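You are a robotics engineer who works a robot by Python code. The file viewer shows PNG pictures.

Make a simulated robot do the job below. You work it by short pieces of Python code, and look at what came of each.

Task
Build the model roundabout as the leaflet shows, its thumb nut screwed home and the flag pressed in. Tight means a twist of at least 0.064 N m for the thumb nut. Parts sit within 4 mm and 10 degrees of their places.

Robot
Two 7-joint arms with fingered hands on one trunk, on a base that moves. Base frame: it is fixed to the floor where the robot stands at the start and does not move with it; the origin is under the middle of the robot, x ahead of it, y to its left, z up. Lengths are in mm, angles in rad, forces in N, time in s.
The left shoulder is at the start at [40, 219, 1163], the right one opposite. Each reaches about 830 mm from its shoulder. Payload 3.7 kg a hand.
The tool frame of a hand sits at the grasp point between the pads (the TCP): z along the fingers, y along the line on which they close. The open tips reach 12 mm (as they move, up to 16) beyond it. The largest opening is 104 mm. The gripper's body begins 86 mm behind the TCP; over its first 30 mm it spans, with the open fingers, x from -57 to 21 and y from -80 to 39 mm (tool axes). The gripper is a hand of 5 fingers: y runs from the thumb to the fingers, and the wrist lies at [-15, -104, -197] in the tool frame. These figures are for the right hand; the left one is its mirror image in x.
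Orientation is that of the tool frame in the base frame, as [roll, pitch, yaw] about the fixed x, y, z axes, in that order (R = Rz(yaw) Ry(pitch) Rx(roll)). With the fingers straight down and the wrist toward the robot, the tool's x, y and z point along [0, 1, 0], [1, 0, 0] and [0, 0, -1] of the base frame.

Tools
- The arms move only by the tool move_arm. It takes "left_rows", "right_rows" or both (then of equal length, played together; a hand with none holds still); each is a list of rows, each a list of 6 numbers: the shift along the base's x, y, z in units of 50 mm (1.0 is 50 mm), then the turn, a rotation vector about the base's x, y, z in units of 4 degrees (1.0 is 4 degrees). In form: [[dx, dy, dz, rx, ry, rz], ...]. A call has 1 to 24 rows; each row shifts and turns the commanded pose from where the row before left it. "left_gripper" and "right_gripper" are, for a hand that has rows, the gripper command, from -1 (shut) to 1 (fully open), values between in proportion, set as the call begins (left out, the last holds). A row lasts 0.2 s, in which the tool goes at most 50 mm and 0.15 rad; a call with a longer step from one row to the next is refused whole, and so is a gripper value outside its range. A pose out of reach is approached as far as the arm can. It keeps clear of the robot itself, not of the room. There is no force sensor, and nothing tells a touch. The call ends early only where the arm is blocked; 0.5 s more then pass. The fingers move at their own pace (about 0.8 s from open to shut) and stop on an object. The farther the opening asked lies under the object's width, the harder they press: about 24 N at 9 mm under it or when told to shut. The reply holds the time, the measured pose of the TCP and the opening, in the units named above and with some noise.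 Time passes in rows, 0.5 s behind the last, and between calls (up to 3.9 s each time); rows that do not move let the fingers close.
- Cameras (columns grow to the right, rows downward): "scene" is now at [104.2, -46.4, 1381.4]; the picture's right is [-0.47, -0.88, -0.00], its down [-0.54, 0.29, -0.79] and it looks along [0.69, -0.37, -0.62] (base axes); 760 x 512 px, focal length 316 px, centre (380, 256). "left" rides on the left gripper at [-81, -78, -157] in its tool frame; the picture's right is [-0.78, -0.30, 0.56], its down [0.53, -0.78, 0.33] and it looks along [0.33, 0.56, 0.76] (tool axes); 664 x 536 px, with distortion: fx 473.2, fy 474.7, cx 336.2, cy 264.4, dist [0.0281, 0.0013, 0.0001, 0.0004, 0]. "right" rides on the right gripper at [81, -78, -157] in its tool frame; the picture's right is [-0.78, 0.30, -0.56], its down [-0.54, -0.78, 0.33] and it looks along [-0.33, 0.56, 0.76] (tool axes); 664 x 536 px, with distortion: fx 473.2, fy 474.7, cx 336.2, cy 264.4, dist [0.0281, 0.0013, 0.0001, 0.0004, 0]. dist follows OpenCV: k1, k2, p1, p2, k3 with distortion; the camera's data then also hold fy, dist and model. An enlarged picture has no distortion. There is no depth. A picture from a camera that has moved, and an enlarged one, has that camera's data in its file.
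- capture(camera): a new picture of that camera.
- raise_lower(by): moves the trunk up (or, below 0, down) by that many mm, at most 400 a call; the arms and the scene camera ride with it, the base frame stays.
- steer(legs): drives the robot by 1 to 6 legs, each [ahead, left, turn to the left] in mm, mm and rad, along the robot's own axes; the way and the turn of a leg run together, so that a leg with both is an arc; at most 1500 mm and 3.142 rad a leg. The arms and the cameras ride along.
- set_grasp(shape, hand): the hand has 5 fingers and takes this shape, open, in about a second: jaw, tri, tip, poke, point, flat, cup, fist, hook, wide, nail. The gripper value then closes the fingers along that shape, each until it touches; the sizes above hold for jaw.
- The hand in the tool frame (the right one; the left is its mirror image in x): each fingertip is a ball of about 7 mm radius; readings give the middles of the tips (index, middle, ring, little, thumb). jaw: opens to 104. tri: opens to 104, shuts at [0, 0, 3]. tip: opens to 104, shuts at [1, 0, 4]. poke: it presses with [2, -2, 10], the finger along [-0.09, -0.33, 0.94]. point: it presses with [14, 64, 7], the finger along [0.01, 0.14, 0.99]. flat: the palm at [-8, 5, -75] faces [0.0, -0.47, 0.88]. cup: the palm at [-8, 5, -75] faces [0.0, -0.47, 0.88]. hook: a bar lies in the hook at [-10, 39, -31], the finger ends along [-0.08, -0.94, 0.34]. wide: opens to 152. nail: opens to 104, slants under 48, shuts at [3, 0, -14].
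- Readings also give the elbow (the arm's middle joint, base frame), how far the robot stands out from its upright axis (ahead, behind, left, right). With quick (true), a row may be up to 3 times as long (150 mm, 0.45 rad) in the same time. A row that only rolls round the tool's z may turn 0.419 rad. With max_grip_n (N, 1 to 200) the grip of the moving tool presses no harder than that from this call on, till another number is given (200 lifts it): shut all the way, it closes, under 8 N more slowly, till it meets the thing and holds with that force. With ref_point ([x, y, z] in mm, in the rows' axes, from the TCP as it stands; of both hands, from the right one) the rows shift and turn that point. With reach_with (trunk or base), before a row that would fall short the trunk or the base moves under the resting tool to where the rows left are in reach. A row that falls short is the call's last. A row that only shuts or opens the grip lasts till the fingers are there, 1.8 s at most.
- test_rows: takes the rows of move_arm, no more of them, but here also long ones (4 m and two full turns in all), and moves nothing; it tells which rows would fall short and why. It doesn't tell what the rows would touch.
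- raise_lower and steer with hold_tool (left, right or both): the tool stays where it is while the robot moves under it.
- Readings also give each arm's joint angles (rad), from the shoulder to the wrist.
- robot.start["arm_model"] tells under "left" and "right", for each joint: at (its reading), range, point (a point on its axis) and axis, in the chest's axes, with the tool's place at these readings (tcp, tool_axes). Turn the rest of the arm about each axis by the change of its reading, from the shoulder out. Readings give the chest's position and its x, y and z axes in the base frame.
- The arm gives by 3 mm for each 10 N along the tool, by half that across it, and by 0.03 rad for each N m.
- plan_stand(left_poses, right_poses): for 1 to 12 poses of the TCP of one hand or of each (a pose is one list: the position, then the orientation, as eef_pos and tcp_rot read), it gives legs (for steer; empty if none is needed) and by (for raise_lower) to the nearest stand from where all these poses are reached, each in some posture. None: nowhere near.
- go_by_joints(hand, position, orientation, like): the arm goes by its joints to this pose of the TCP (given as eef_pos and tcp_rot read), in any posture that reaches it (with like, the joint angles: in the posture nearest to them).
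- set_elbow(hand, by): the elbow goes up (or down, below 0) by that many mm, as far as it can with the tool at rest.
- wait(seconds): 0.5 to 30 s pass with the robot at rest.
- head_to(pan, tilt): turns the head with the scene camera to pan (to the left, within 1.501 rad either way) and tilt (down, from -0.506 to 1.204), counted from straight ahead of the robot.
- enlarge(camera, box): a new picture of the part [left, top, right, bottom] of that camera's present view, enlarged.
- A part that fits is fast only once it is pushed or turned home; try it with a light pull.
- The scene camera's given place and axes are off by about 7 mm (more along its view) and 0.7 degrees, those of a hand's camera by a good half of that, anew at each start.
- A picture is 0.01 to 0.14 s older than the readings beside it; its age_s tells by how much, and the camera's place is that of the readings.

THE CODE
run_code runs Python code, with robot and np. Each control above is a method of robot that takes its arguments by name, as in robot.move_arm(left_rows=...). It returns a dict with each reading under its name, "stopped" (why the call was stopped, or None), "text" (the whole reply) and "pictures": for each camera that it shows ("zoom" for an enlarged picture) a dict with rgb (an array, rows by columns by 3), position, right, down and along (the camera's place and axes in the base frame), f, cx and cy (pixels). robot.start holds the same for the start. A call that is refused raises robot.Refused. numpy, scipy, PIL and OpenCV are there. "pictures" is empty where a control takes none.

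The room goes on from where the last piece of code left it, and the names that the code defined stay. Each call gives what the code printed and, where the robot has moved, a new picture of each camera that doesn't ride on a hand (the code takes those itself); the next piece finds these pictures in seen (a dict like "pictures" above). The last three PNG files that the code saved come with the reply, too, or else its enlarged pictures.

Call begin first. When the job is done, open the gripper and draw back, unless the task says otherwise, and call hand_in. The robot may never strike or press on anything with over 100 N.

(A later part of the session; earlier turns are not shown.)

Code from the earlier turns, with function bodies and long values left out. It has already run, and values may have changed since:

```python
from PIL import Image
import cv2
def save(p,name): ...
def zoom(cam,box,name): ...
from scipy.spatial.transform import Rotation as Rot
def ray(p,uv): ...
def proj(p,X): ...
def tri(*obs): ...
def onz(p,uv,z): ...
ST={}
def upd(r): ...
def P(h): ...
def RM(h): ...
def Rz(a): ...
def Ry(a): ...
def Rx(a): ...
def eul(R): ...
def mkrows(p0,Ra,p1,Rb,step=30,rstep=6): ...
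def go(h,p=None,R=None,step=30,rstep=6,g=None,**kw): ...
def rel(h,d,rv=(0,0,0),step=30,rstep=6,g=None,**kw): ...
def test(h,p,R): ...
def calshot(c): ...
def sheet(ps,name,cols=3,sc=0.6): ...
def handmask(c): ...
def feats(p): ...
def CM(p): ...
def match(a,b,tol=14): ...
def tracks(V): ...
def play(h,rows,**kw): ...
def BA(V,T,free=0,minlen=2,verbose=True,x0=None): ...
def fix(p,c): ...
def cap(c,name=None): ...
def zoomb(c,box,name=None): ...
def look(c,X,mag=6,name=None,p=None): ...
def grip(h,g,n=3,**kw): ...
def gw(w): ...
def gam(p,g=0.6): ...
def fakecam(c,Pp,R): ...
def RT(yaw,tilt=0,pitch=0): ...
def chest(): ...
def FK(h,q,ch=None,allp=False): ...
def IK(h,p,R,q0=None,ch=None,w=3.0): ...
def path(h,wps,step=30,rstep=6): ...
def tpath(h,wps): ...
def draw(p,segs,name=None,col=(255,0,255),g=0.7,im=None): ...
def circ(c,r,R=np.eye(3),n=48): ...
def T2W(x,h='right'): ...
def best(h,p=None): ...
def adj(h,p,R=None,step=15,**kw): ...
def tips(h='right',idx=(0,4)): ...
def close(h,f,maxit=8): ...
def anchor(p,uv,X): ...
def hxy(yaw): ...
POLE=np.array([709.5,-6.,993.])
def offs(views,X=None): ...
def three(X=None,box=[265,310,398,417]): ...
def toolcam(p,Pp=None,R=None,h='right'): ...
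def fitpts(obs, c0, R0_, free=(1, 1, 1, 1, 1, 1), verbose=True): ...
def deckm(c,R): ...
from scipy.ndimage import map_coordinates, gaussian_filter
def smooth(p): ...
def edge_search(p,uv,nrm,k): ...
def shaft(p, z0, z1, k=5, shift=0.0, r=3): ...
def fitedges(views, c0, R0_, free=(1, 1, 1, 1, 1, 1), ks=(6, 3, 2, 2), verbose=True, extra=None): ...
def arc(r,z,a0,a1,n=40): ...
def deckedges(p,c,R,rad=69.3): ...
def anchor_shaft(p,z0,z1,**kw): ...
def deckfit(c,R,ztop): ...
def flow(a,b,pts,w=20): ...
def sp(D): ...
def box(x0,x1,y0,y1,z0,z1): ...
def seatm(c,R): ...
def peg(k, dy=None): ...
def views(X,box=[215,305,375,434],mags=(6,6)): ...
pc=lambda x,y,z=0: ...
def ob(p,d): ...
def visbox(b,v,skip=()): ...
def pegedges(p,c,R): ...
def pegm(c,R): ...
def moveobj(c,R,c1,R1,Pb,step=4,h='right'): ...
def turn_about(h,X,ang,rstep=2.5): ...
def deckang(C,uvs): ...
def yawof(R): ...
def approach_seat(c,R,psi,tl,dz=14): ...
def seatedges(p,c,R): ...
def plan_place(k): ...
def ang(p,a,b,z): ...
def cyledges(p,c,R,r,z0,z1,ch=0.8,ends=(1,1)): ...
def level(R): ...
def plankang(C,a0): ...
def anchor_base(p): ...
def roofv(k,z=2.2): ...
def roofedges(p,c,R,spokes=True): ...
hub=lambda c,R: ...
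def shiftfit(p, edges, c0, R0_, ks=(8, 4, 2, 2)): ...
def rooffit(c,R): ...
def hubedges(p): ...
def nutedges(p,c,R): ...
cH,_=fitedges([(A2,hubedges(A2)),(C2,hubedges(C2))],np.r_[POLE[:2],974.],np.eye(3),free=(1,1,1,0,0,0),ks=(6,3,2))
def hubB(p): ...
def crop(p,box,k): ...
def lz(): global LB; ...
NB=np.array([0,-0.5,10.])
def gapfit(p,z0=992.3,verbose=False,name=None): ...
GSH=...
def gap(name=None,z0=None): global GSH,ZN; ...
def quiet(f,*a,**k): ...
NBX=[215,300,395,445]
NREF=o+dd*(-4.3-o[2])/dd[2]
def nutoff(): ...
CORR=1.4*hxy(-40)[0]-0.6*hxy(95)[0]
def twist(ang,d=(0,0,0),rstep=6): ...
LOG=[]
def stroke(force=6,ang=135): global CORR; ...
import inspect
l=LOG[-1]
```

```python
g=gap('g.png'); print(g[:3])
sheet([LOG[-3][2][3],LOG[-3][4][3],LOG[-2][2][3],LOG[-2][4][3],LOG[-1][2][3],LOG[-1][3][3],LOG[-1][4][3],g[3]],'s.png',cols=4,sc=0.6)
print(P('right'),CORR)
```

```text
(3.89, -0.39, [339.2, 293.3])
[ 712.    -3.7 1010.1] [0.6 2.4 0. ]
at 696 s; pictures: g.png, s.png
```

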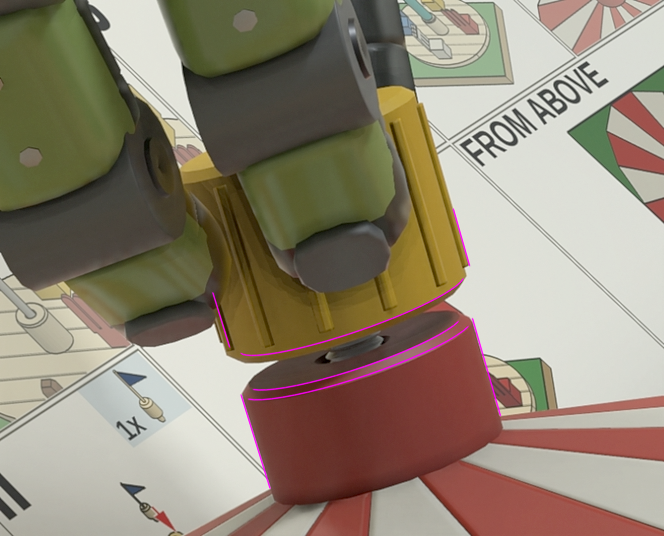

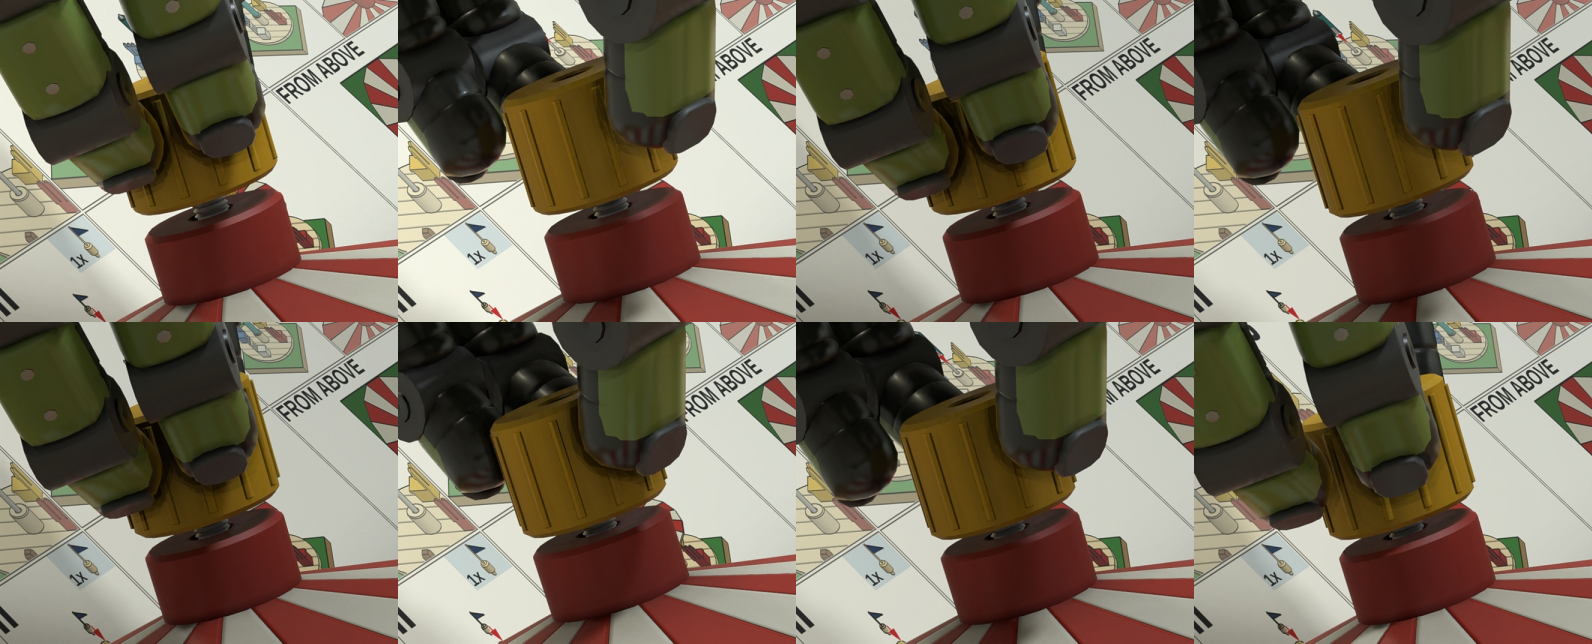

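```python
def gapfit(p,z0=992.3,verbose=False,name=None):
    v=p['position']-POLE; az=np.degrees(np.arctan2(v[1],v[0]))
    eh=cyledges(p,np.r_[POLE[:2],974.],np.eye(3),12,0,12.8,ends=(0,0))+[arc(12,12,az-70,az+70,20),arc(12,0,az-70,az+70,20)]
    q=quiet(anchor,p,proj(p,POLE)+GSH,POLE)
    q=quiet(shiftfit,q,eh,cH,np.eye(3),ks=(12,6,3,2))
    # yellow mask: lowest boundary of the nut
    im=p['rgb'].astype(float); r,g_,b=im[...,0],im[...,1],im[...,2]
    m=((g_>0.55*r)&(g_<0.88*r)&(b<0.42*r)&(r>12)).astype(float); m=gaussian_filter(m,1.0)
    zs=np.arange(-1.5,8,0.05); out=[]
    for a in np.arange(-50,51,10):
        X=np.array([[POLE[0]+11.6*np.cos(np.radians(az+a)),POLE[1]+11.6*np.sin(np.radians(az+a)),cH[2]+12.8+z] for z in zs])
        uv=proj(q,X)-0.5; s=map_coordinates(m,[uv[:,1],uv[:,0]],order=1)
        i=np.argmax(s>0.5)
        if s.max()>0.5: out.append(zs[i])
    gp=float(np.median(out)) if out else np.nan
    if name: draw(q,[cH+e for e in eh]+[cH+[0,0,12.8+gp]+arc(11.6,0,az-80,az+80,30)],name)
    if verbose: print(np.round(out,2))
    return round(gp,2),0.,np.round(proj(q,POLE),1).tolist()
for l in LOG:
    print([gapfit(l[i][3])[0] for i in(2,3,4)],[l[i][0] for i in(2,3,4)])
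print(gapfit(g[3],verbose=True,name='g.png'))
```

```text
[4.7, 5.25, 5.4] [5.41, 4.99, 5.1]
[4.1, 4.9, 3.7] [4.97, 4.63, 4.58]
[4.8, 3.5, 4.7] [4.59, 4.23, 4.2]
[4.55, 4.15, 4.2] [4.23, 3.86, 3.88]
[4.2, 3.8, 3.8] [4.02, 3.56, 3.52]
[3.8, 3.4, 3.4] [3.67, 4.28, 4.01]
[3.5 3.4 3.3 3.4 3.4 3.4 3.5 3.4 3.4 3.5 3.5]
(3.4, 0.0, [339.9, 295.6])
at 696 s; pictures: g.png
```

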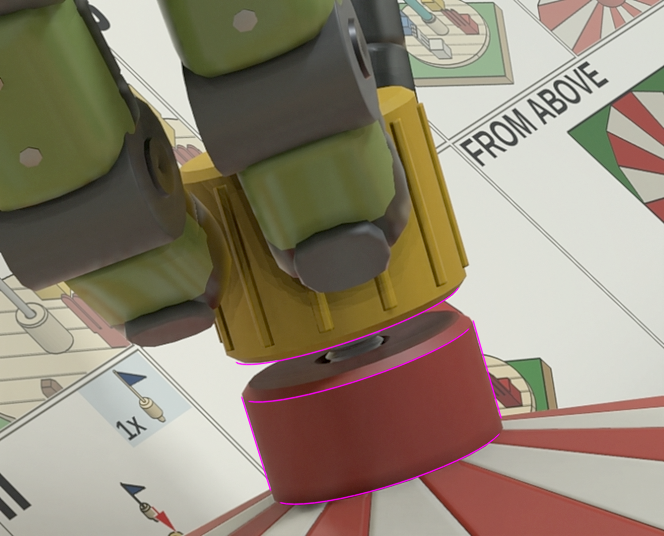

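```python
for i in range(4):
    r=stroke()
    if r is None or r[0]-r[1]<0.15: print('stop',r); break
l=LOG[-1]
sheet([l[0],l[1],l[2][3],l[4][3]],'s.png',cols=2,sc=0.8)
print(CORR)
```

```text
start off [ 1.9 -1.9] gap 3.4 2.95 2.95 pole px [339.9, 295.7] [354.5, 285.9] [350.2, 292.1] end off [1.5 0.2] tips [[7.5, 14.3, 3.9], [-9.1, 16.1, 4.4], [0.5, -17.5, 2.6]]
start off [ 1.5 -1.6] gap 3.0 2.6 2.6 pole px [351.4, 287.4] [349.7, 284.3] [346.9, 292.0] end off [ 2.2 -1.7] tips [[9.3, 15.1, 4.2], [-9.0, 15.5, 3.5], [0.0, -18.2, 3.4]]
start off [0.1 0.1] gap 2.6 2.25 2.3 pole px [348.4, 289.2] [343.2, 294.4] [344.1, 293.8] end off [ 1.4 -1.2] tips [[8.5, 14.7, 3.7], [-7.7, 16.3, 3.8], [-0.4, -17.3, 3.5]]
start off [0.2 1.3] gap 2.3 0.85 1.0 pole px [344.6, 293.8] [334.8, 293.9] [340.1, 296.1] end off [-0.5  0.4] tips [[8.9, 15.4, 4.3], [-9.0, 17.4, 3.8], [-0.5, -17.0, 2.9]]
[1.3 5.5 0. ]
at 756 s; pictures: scene, s.png
```

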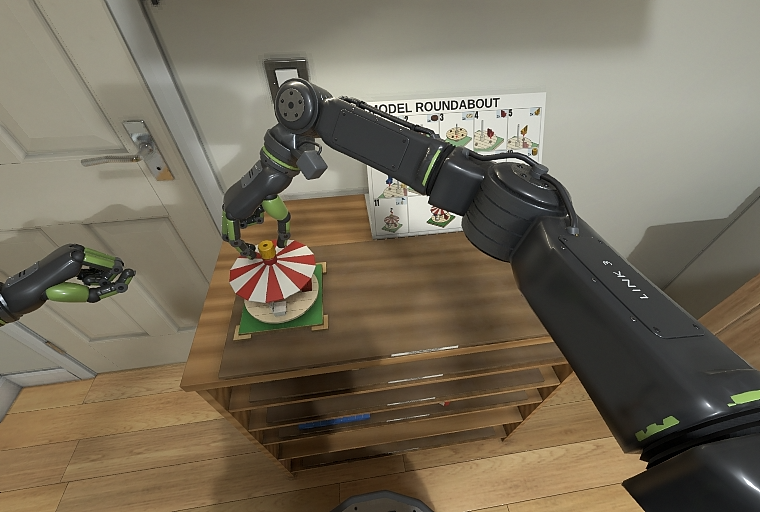

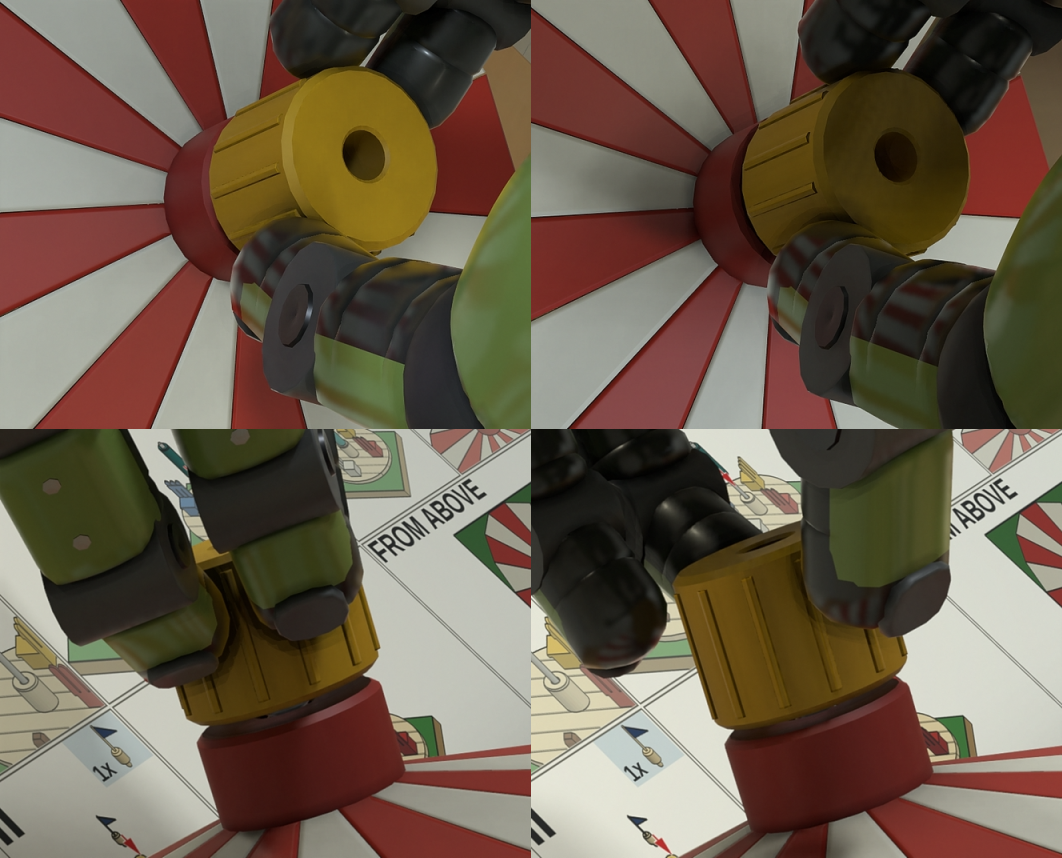

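```python
g=gap('g.png'); print(g[:3]); gapfit(g[3],verbose=True)
C2=anchor_base(look('scene',POLE+[0,0,-55],3.6))
c0=POLE-[0,0,40]
out=fitedges([(C2,roofedges(C2,c0,Rz(-1.3)))],c0,Rz(-1.3),free=(1,1,0,1,1,1))
print(type(out),len(out))
cr,Rr=out[0],out[1]
print(cr,np.degrees(Rot.from_matrix(Rr).as_euler('xyz')))
draw(C2,[cr+e@Rr.T for e in roofedges(C2,cr,Rr)],'r.png')
print(ST['right_fingertips'],P('right'),best('right')[0])
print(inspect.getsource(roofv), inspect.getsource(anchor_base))
```

```text
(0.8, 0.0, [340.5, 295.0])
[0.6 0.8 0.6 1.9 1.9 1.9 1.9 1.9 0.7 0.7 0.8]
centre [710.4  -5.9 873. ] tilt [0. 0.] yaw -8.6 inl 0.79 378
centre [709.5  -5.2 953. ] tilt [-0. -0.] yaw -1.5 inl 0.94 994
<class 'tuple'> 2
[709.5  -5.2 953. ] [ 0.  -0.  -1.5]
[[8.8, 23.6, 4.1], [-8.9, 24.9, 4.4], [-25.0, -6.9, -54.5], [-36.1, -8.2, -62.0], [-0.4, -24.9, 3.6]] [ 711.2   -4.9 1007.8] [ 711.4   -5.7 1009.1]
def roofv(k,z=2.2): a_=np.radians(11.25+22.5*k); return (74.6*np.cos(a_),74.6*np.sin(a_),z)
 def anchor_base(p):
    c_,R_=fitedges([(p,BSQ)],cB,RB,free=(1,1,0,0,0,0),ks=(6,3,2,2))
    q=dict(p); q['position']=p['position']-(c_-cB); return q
at 756 s; pictures: g.png, r.png
```

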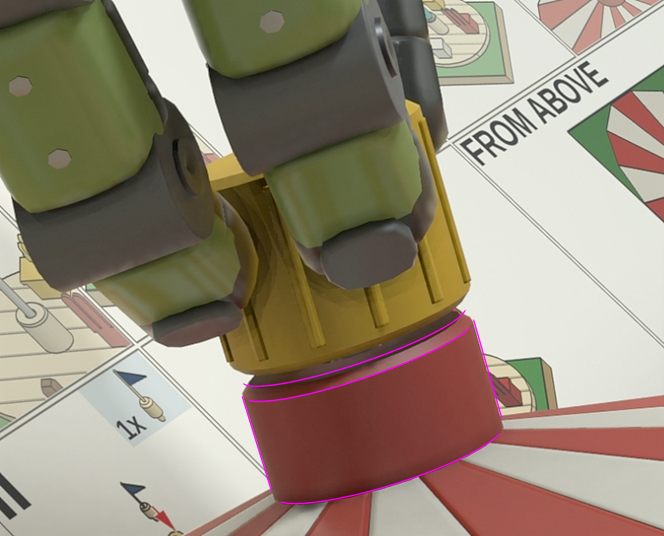

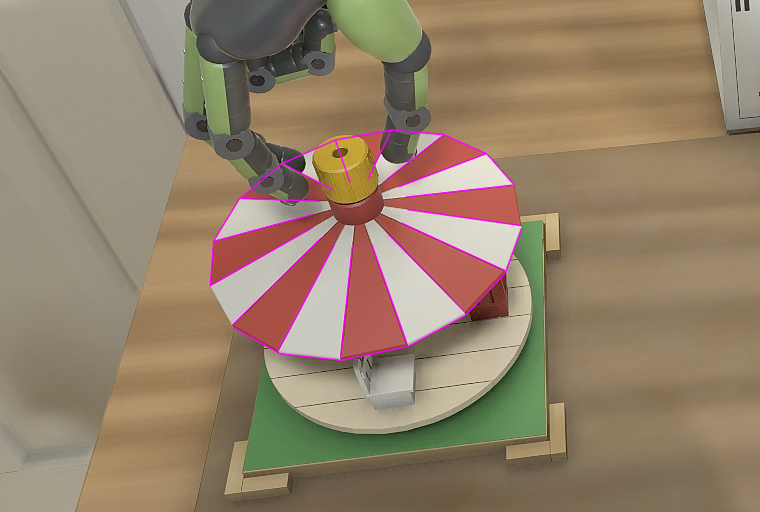

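```python
def roofyaw(a0=-4,name=None):
    C2=quiet(anchor_base,look('scene',POLE+[0,0,-55],3.6)); c0=POLE-[0,0,40]
    bestr=None
    cr,Rr=quiet(fitedges,[(C2,roofedges(C2,c0,Rz(a0)))],c0,Rz(a0),free=(1,1,0,1,1,1))
    cr,Rr=quiet(fitedges,[(C2,roofedges(C2,cr,Rr))],cr,Rr,free=(1,1,0,1,1,1))
    if name: draw(C2,[cr+e@Rr.T for e in roofedges(C2,cr,Rr)],name)
    return np.round(cr,1),np.round(np.degrees(Rot.from_matrix(Rr).as_euler('xyz')),2)
grip('right',gw(70),max_grip_n=200); upd(robot.wait(seconds=0.5))
print(ST['right_fingertips'],best('right')[0])
rel('right',[-1,0,-27],step=6)
print(best('right')[0],P('right'))
print(roofyaw(-1.5,'r.png'))
A=look('left',POLE+[0,0,-15],2.5,'a.png')
Pb,Rb=best('right')
for i in (0,1,4):
    t=Pb+Rb@np.array(ST['right_fingertips'][i]); r=np.linalg.norm(t[:2]-POLE[:2]); zs=955.2+18.5*(1-r/74.6)/0.84
    print(i,t,r,'clear',t[2]-7.3-zs)
```

```text
[[9.2, 40.9, 4.1], [-9.8, 41.9, 4.0], [-25.0, -6.9, -54.5], [-36.1, -8.2, -62.0], [0.1, -42.5, 2.3]] [ 710.1   -6.3 1009.7]
[709.   -5.8 983.3] [709.8  -4.7 983.3]
(array([710.4,  -5.4, 953. ]), array([-0.1, -0. , -1.6]))
0 [696.4  34.2 979.8] 42.30117336522566 clear 7.809567933561539
1 [715.3  36.8 979.4] 43.16407282520255 clear 7.608956037898224
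4 [712.3 -48.2 980.6] 42.2548231679755 clear 8.553690471524988
at 759 s; pictures: scene, r.png, a.png
```

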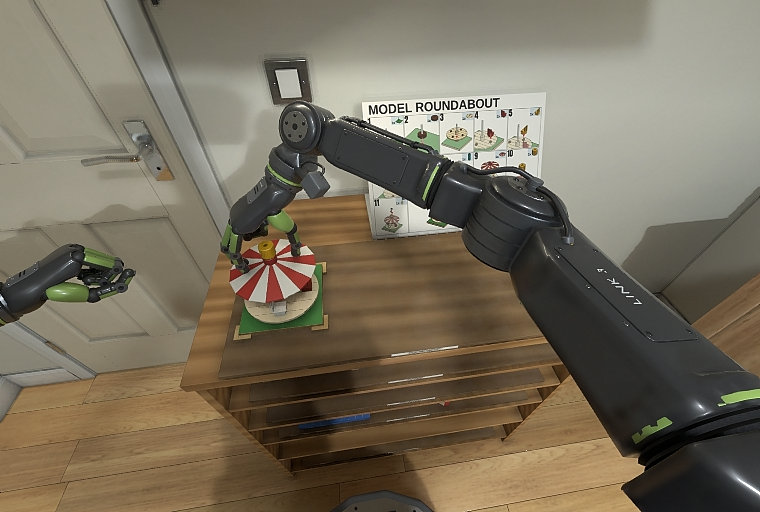

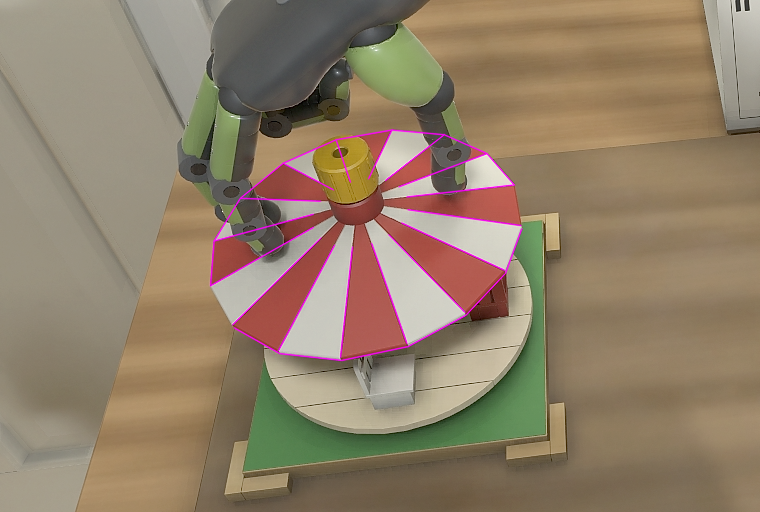

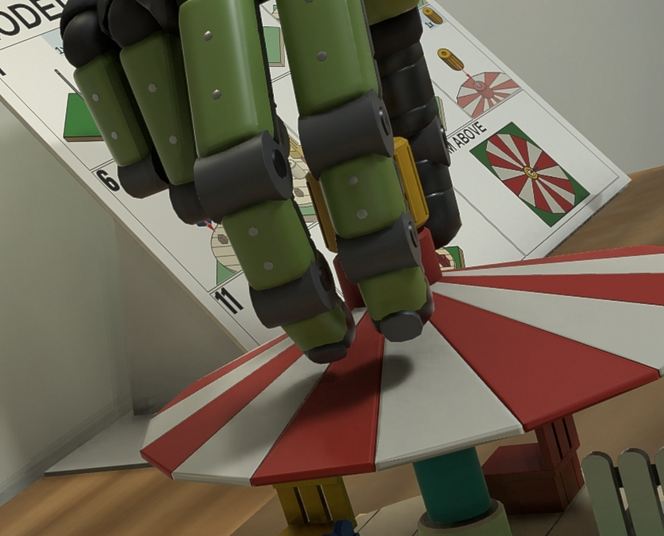

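```python
rel('right',[0,0,-6],step=3)
y0=roofyaw(-1.5)[1][2]
for k in range(5):
    twist(-3,rstep=1.5)
    c_,e_=roofyaw(y0-1); print(k,best('right')[0],c_,e_)
    if e_[2]<y0-1.0: break
    twist(3,[0,0,0],rstep=3); rel('right',[0,0,-0.8])
A=look('left',POLE+[0,0,-20],3.5,'a.png')
```

```text
0 [710.5  -6.4 976.7] [709.6  -5.7 953. ] [-0.8  0.2 -3. ]
at 761 s; pictures: scene, a.png
```

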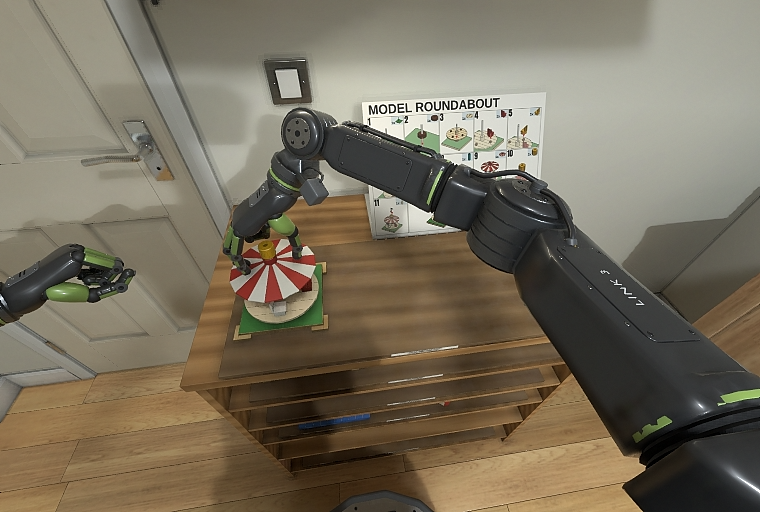

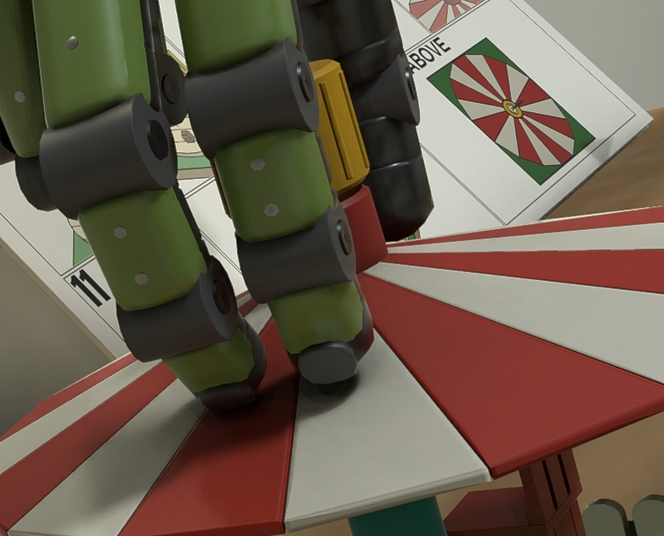

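```python
y=-3.0
for k in range(4):
    need=-8.3-y
    if abs(need)<0.7: break
    twist(max(need,-3),rstep=1.0)
    c_,e_=roofyaw(y-2); y=e_[2]; print(k,best('right')[0],c_,e_)
rel('right',[0,0,8],step=3)
print(roofyaw(y,'r.png'))
C=quiet(anchor_base,look('scene',POLE+[0,0,-90],4.5)); print(plankang(C,-99))
```

```text
0 [709.7  -6.3 977.9] [710.4  -5.9 953. ] [-0.   0.  -3.3]
1 [709.3  -6.4 977.2] [710.4  -5.8 953. ] [-0.7  0.1 -3.6]
2 [709.9  -6.8 978.2] [710.4  -5.7 953. ] [-0.5  0.  -4. ]
3 [710.1  -6.3 977.4] [709.4  -5.8 953. ] [-0.  -0.  -4.6]
(array([709.4,  -5.8, 953. ]), array([ 0. , -0. , -4.6]))
[-4.36, -97.5, 0.2, 1.0]
at 765 s; pictures: scene, r.png
```

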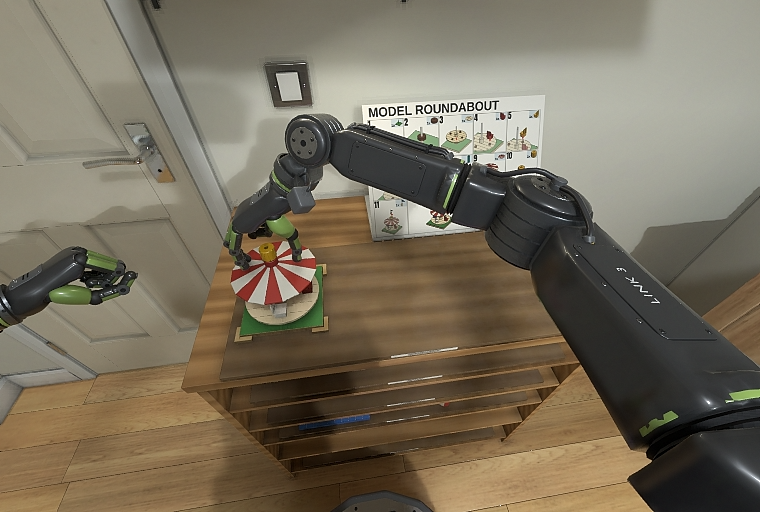

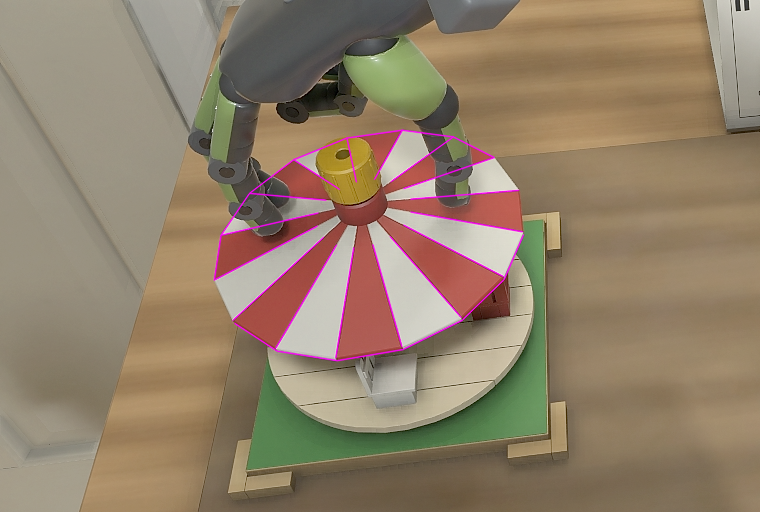

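```python
twist(15,rstep=5); rel('right',[0,0,-6],step=3); rel('right',[0,0,-3],step=1.5)
c_,e_=roofyaw(-4.6); y=e_[2]; print(best('right')[0],c_,e_)
for k in range(4):
    need=-8.3-y
    if abs(need)<0.7: break
    twist(max(need,-2.5),rstep=1.0)
    c_,e_=roofyaw(y-2); y=e_[2]; print(k,best('right')[0],c_,e_)
rel('right',[0,0,9],step=3)
print(roofyaw(y,'r.png'))
C=quiet(anchor_base,look('scene',POLE+[0,0,-90],4.5)); print(plankang(C,-99))
```

```text
[709.4  -6.5 978. ] [710.2  -5.9 953. ] [-0.1 -0.  -4.6]
0 [708.7  -6.9 974.7] [710.3  -6.4 953. ] [-1.2 -0.  -4.6]
1 [708.5  -6.5 974.9] [709.3  -6.3 953. ] [-0.9  0.1 -6.8]
2 [709.5  -6.6 976.6] [710.5  -6.1 953. ] [-1.3  0.2 -8.1]
(array([710.1,  -6.4, 953. ]), array([-0.,  0., -8.]))
[-4.36, -98.0, 0.2, 1.0]
at 771 s; pictures: scene, r.png
```

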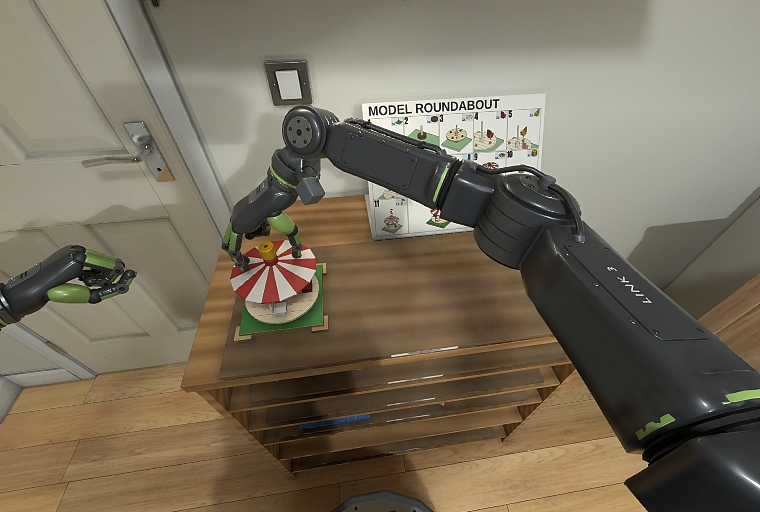

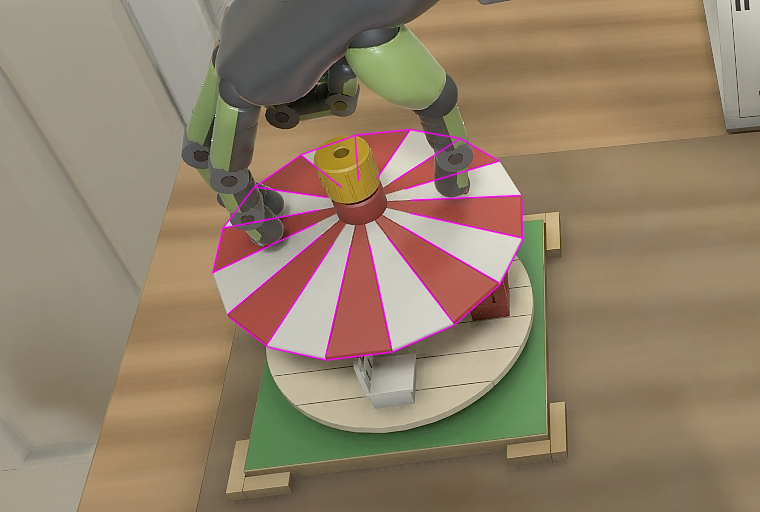

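```python
adj('right',[709.7,-6,1006.2],RT(96,0),step=8); upd(robot.wait(seconds=0.5))
grip('right',gw(36),max_grip_n=200); upd(robot.wait(seconds=0.5))
print(best('right')[0],P('right'),NREF,NB)
off,p=nutoff(); print(off)
draw(p,[NREF+off+arc(11.6,0,0,360,40),NREF+off+arc(3.4,0,0,360,20)],'b.png')
g=gap('g.png'); print(g[:3])
```

```text
[ 708.9   -5.5 1006.6] [ 709.1   -4.9 1006.5] [-0.5 -1.4 -4.3] [ 0.  -0.5 10. ]
[-1.4 -0.3  0. ]
(1.45, 0.0, [344.9, 292.4])
at 775 s; pictures: scene, b.png, g.png
```

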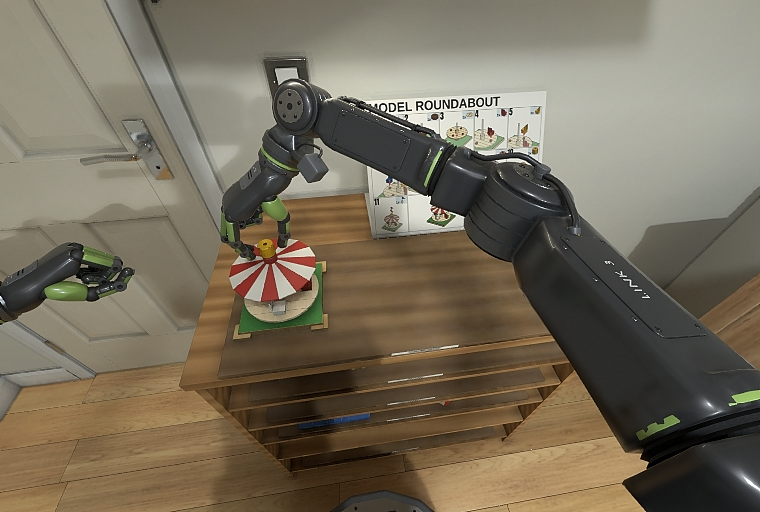

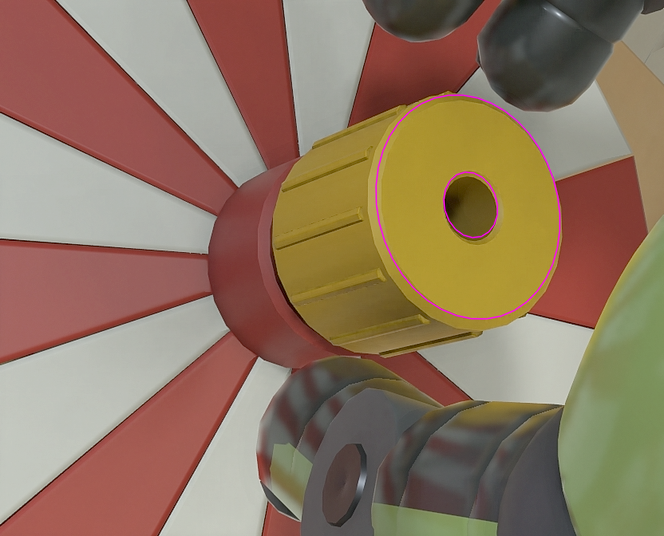

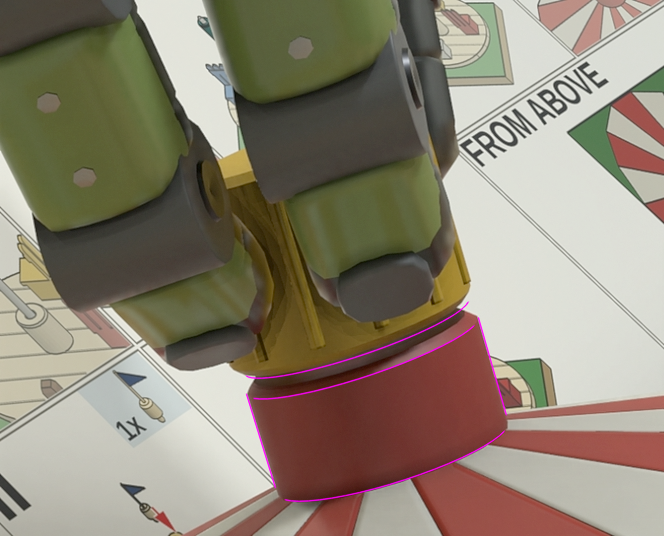

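```python
def gapfit(p,z0=992.3,verbose=False,name=None):
    v=p['position']-POLE; az=np.degrees(np.arctan2(v[1],v[0]))
    eh=cyledges(p,np.r_[POLE[:2],974.],np.eye(3),12,0,12.8,ends=(0,0))+[arc(12,12,az-70,az+70,20),arc(12,0,az-70,az+70,20)]
    q=quiet(anchor,p,proj(p,POLE)+GSH,POLE)
    q=quiet(shiftfit,q,eh,cH,np.eye(3),ks=(12,6,3,2))
    im=p['rgb'].astype(float); r,g_,b=im[...,0],im[...,1],im[...,2]
    m=((g_>0.55*r)&(g_<0.88*r)&(b<0.42*r)&(r>12)).astype(float); m=gaussian_filter(m,1.0)
    zs=np.arange(3.2,-1.5,-0.05); out=[]
    for a in np.arange(-40,41,5):
        X=np.array([[POLE[0]+11.6*np.cos(np.radians(az+a)),POLE[1]+11.6*np.sin(np.radians(az+a)),cH[2]+12.8+z] for z in zs])
        uv=proj(q,X)-0.5; s=map_coordinates(m,[uv[:,1],uv[:,0]],order=1)
        if s[0]>0.5 and s.min()<0.5: out.append(zs[np.argmax(s<0.5)])
    gp=float(np.median(out)) if out else np.nan
    if name: draw(q,[cH+e for e in eh]+[cH+[0,0,12.8+gp]+arc(11.6,0,az-80,az+80,30)],name)
    if verbose: print(np.round(out,2))
    return round(gp,2),0.,np.round(proj(q,POLE),1).tolist()
CORR=np.array([1.3,2.5,0])
def stroke2(force=6,ang=135,n=3,back=True):
    off,_=nutoff(); w=RM('right')@off; w[2]=0
    if np.linalg.norm(w)>4: print('big offset',w); return None
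    rel('right',w*0.8,step=2)
    quiet(close,'right',force)
    bs=[zoomb('right',NBX)]; gs=[gap()]
    for i in range(n):
        twist(-ang/n,(CORR*ang/135+[0,0,-ang/360])/n)
        bs.append(zoomb('right',NBX)); gs.append(gap())
    tp=[ST['right_fingertips'][i] for i in(0,1,4)]
    grip('right',gw(34),max_grip_n=200)
    off2,_=nutoff(); g2=gap()
    if back: twist(ang,-CORR*ang/135,rstep=8); upd(robot.wait(seconds=0.5))
    print('start off',off[:2],'gaps',[g[0] for g in gs],g2[0],'px',[g[2] for g in gs],g2[2],'end off',off2[:2],'tips',tp)
    return bs,gs,g2
S=[stroke2() for i in range(2)]
sheet(S[0][0]+[g[3] for g in S[0][1]]+S[1][0]+[g[3] for g in S[1][1]],'s.png',cols=4,sc=0.5)
```

```text
start off [-1.5 -0.2] gaps [1.7, nan, nan, nan] 1.6 px [[340.9, 291.5], [332.3, 301.3], [352.1, 293.4], [342.7, 298.1]] [354.4, 289.6] end off [-2.1 -0.2] tips [[7.6, 5.1, 2.3], [-9.0, 15.6, 3.3], [2.6, -14.8, 1.6]]
start off [ 0.2 -1. ] gaps [1.55, 2.8, 1.6, 3.03] 1.6 px [[355.2, 288.0], [336.0, 289.1], [351.0, 284.7], [335.9, 298.1]] [354.3, 289.7] end off [-2.4 -0.6] tips [[8.5, 8.2, 2.9], [-7.9, 14.9, 4.0], [0.7, -17.1, 2.0]]
at 805 s; pictures: scene, s.png
```

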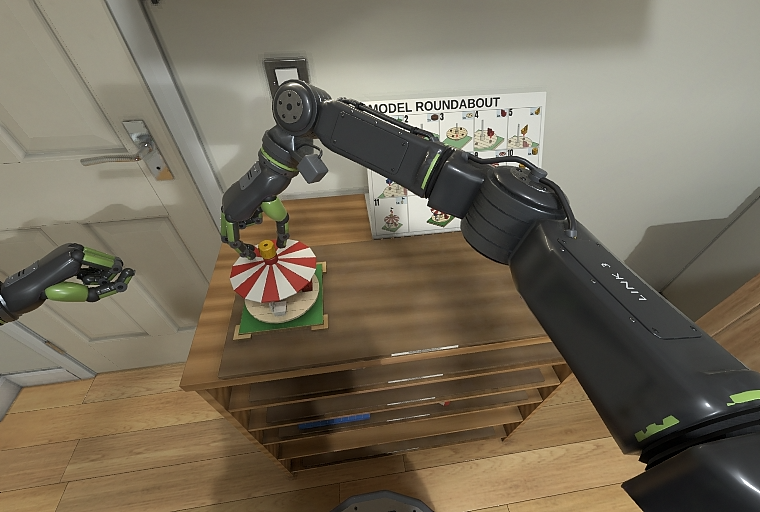

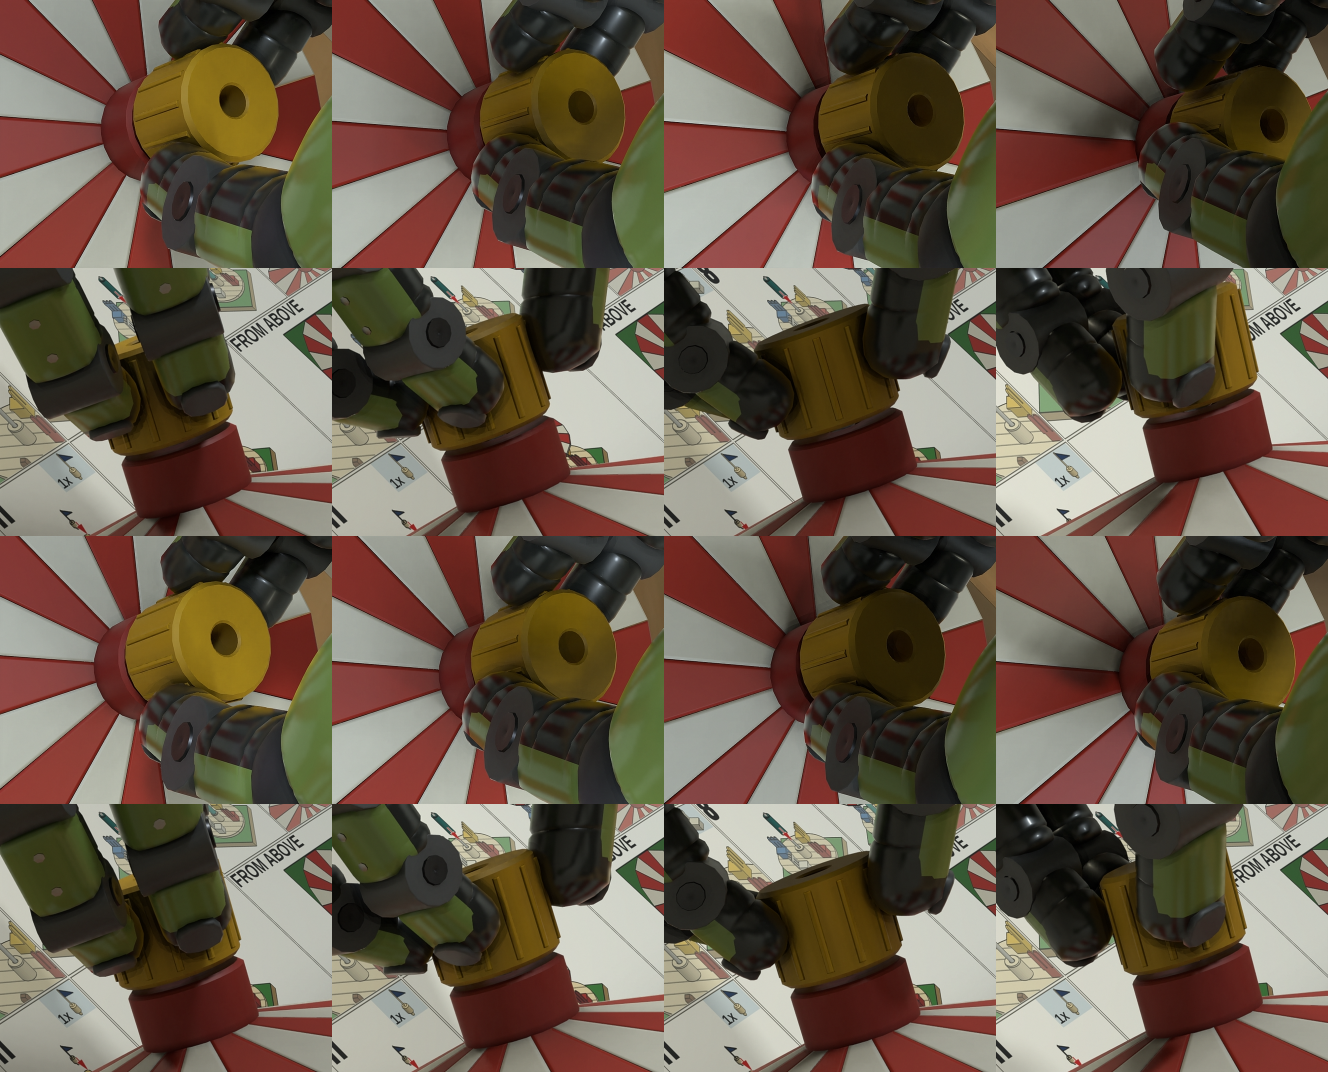

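```python
print(roofyaw(-8,'r.png'))
C=anchor_base(look('scene',POLE+[0,0,-90],4.5,'c.png')); print(plankang(C,-99))
sheet([S[0][1][i][3] for i in range(4)]+[S[0][2][3]]+[S[1][1][i][3] for i in range(4)],'s.png',cols=3,sc=0.7)
```

```text
(array([710.2,  -6.4, 953. ]), array([-0. , -0.1, -8.1]))
centre [709.5  -6.6 873. ] tilt [0. 0.] yaw -8.6 inl 0.86 369
[-4.33, -98.0, 0.2, 1.0]
at 805 s; pictures: r.png, c.png, s.png
```

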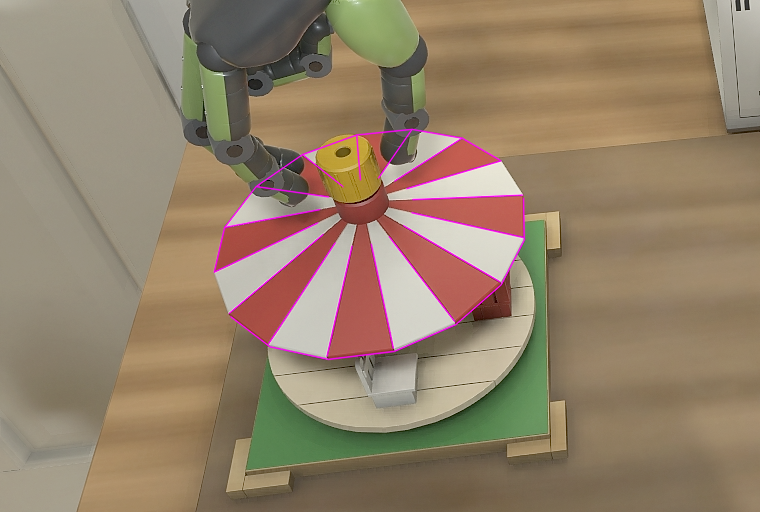

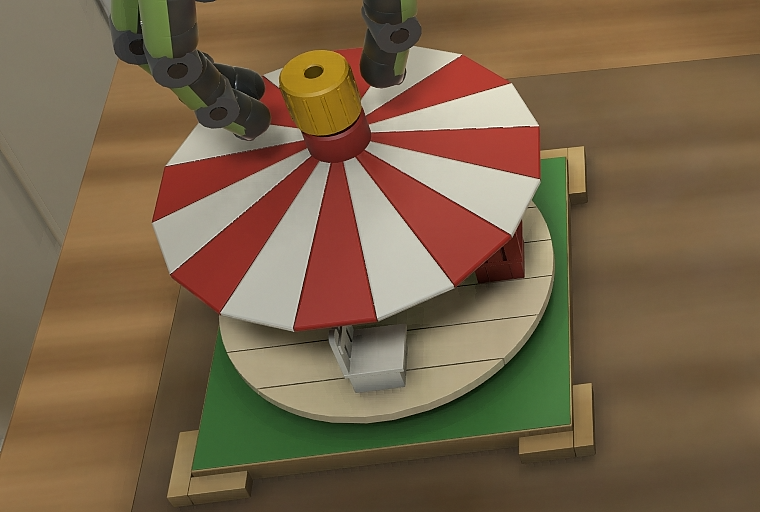

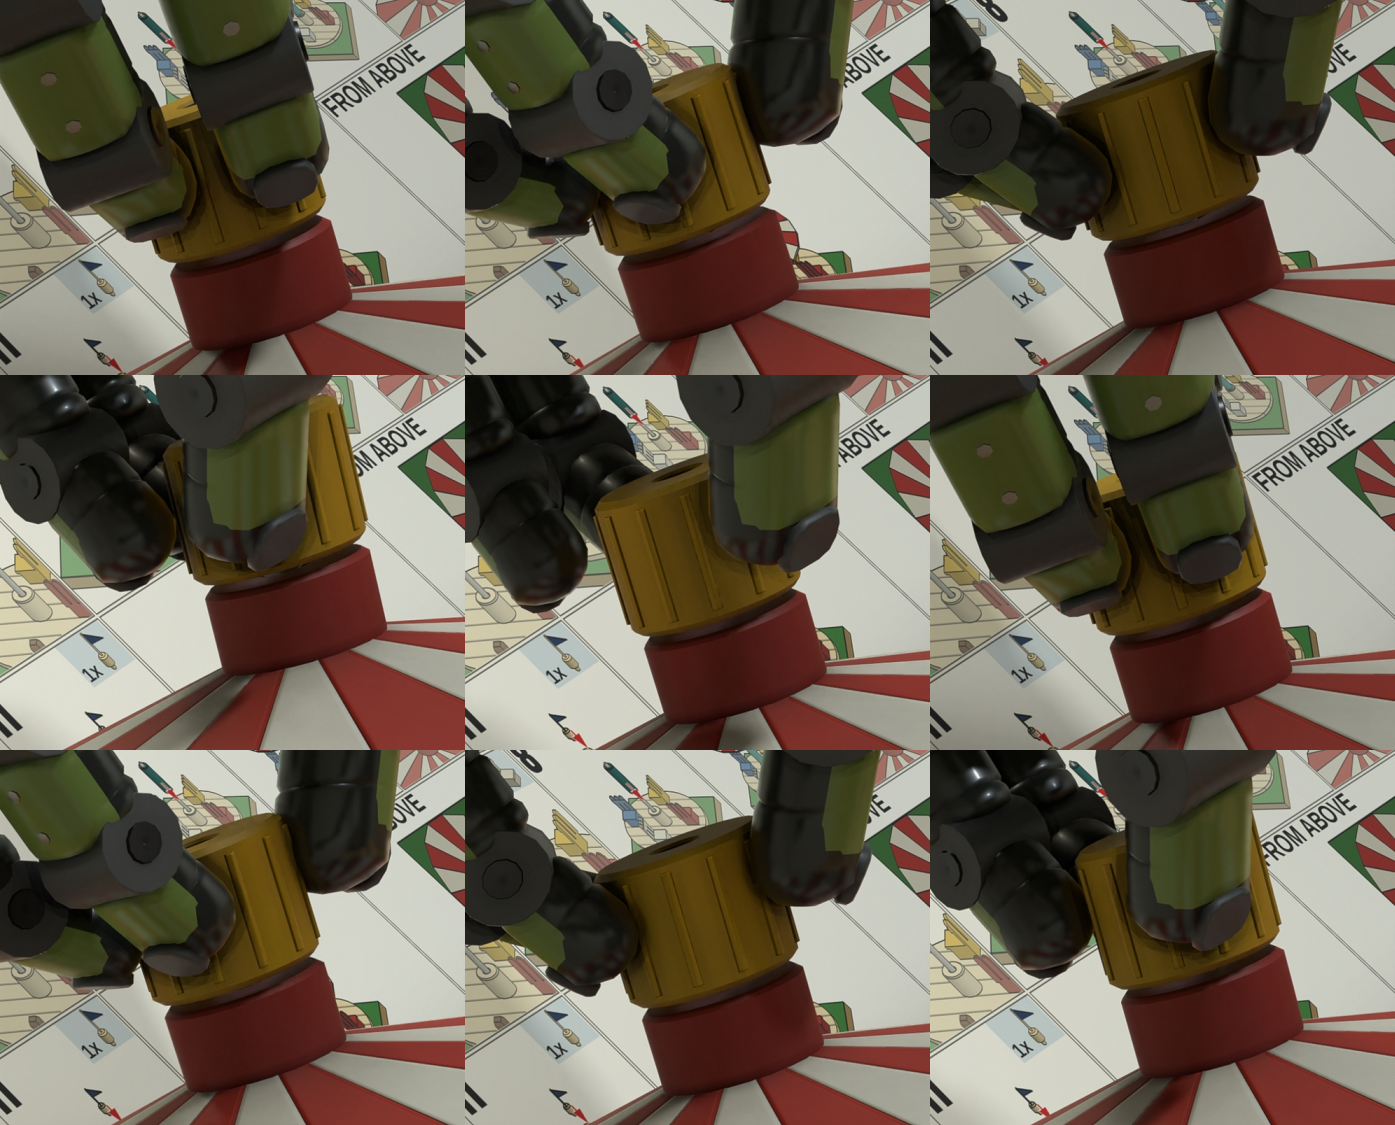

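```python
def unwrapL(p,g=None):
    # nut seen by the left camera: anchor on the nut's own outline
    v=p['position']-POLE; az=np.degrees(np.arctan2(v[1],v[0]))
    im=p['rgb'].astype(float); r,g_,b=im[...,0],im[...,1],im[...,2]
    return None
def ribs(p=None,Rb=None):
    if p is None: p=zoomb('right',NBX)
    Rb=p['R'] if Rb is None else Rb
    t=toolcam(p,p['P'],p['R']); e=[arc(11.6,0,0,360,40),arc(3.4,0,0,360,20)]
    q=quiet(shiftfit,t,e,NREF,np.eye(3),ks=(30,22,12,5,2))
    yaw=np.degrees(np.arctan2(Rb[1,0],Rb[0,0]))   # world azimuth of tool x
    a=np.arange(-110,20,0.25); zs=np.arange(1,21,0.25)
    A,Z=np.meshgrid(np.radians(a),zs)
    X=NREF+np.stack([12.7*np.cos(A),12.7*np.sin(A),Z],-1)
    uv=proj(q,X.reshape(-1,3))-0.5
    G=cv2.cvtColor(p['rgb'],cv2.COLOR_RGB2GRAY).astype(float)
    U=map_coordinates(G,[uv[:,1],uv[:,0]],order=1).reshape(A.shape)
    return a,yaw,U
rows=[]
for s in S:
    for b in s[0]:
        a,yaw,U=ribs(b); U=np.clip(U/np.percentile(U,90)*200,0,255).astype(np.uint8)
        U=cv2.cvtColor(U,cv2.COLOR_GRAY2RGB); cv2.putText(U,'%.1f'%yaw,(2,14),0,0.5,(255,0,0),1)
        for k in range(-360,361,30):
            x=((yaw-k)-a[0])/0.25
            if 0<=x<U.shape[1]: cv2.line(U,(int(x),0),(int(x),8),(0,255,0),1)
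        rows.append(U)
Image.fromarray(cv2.resize(np.vstack(rows),None,fx=1.6,fy=1.4)).save('u.png')
```

```text
code167:23: RuntimeWarning: invalid value encountered in divide
  a,yaw,U=ribs(b); U=np.clip(U/np.percentile(U,90)*200,0,255).astype(np.uint8)
code167:23: RuntimeWarning: invalid value encountered in cast
  a,yaw,U=ribs(b); U=np.clip(U/np.percentile(U,90)*200,0,255).astype(np.uint8)
at 805 s; pictures: u.png
```

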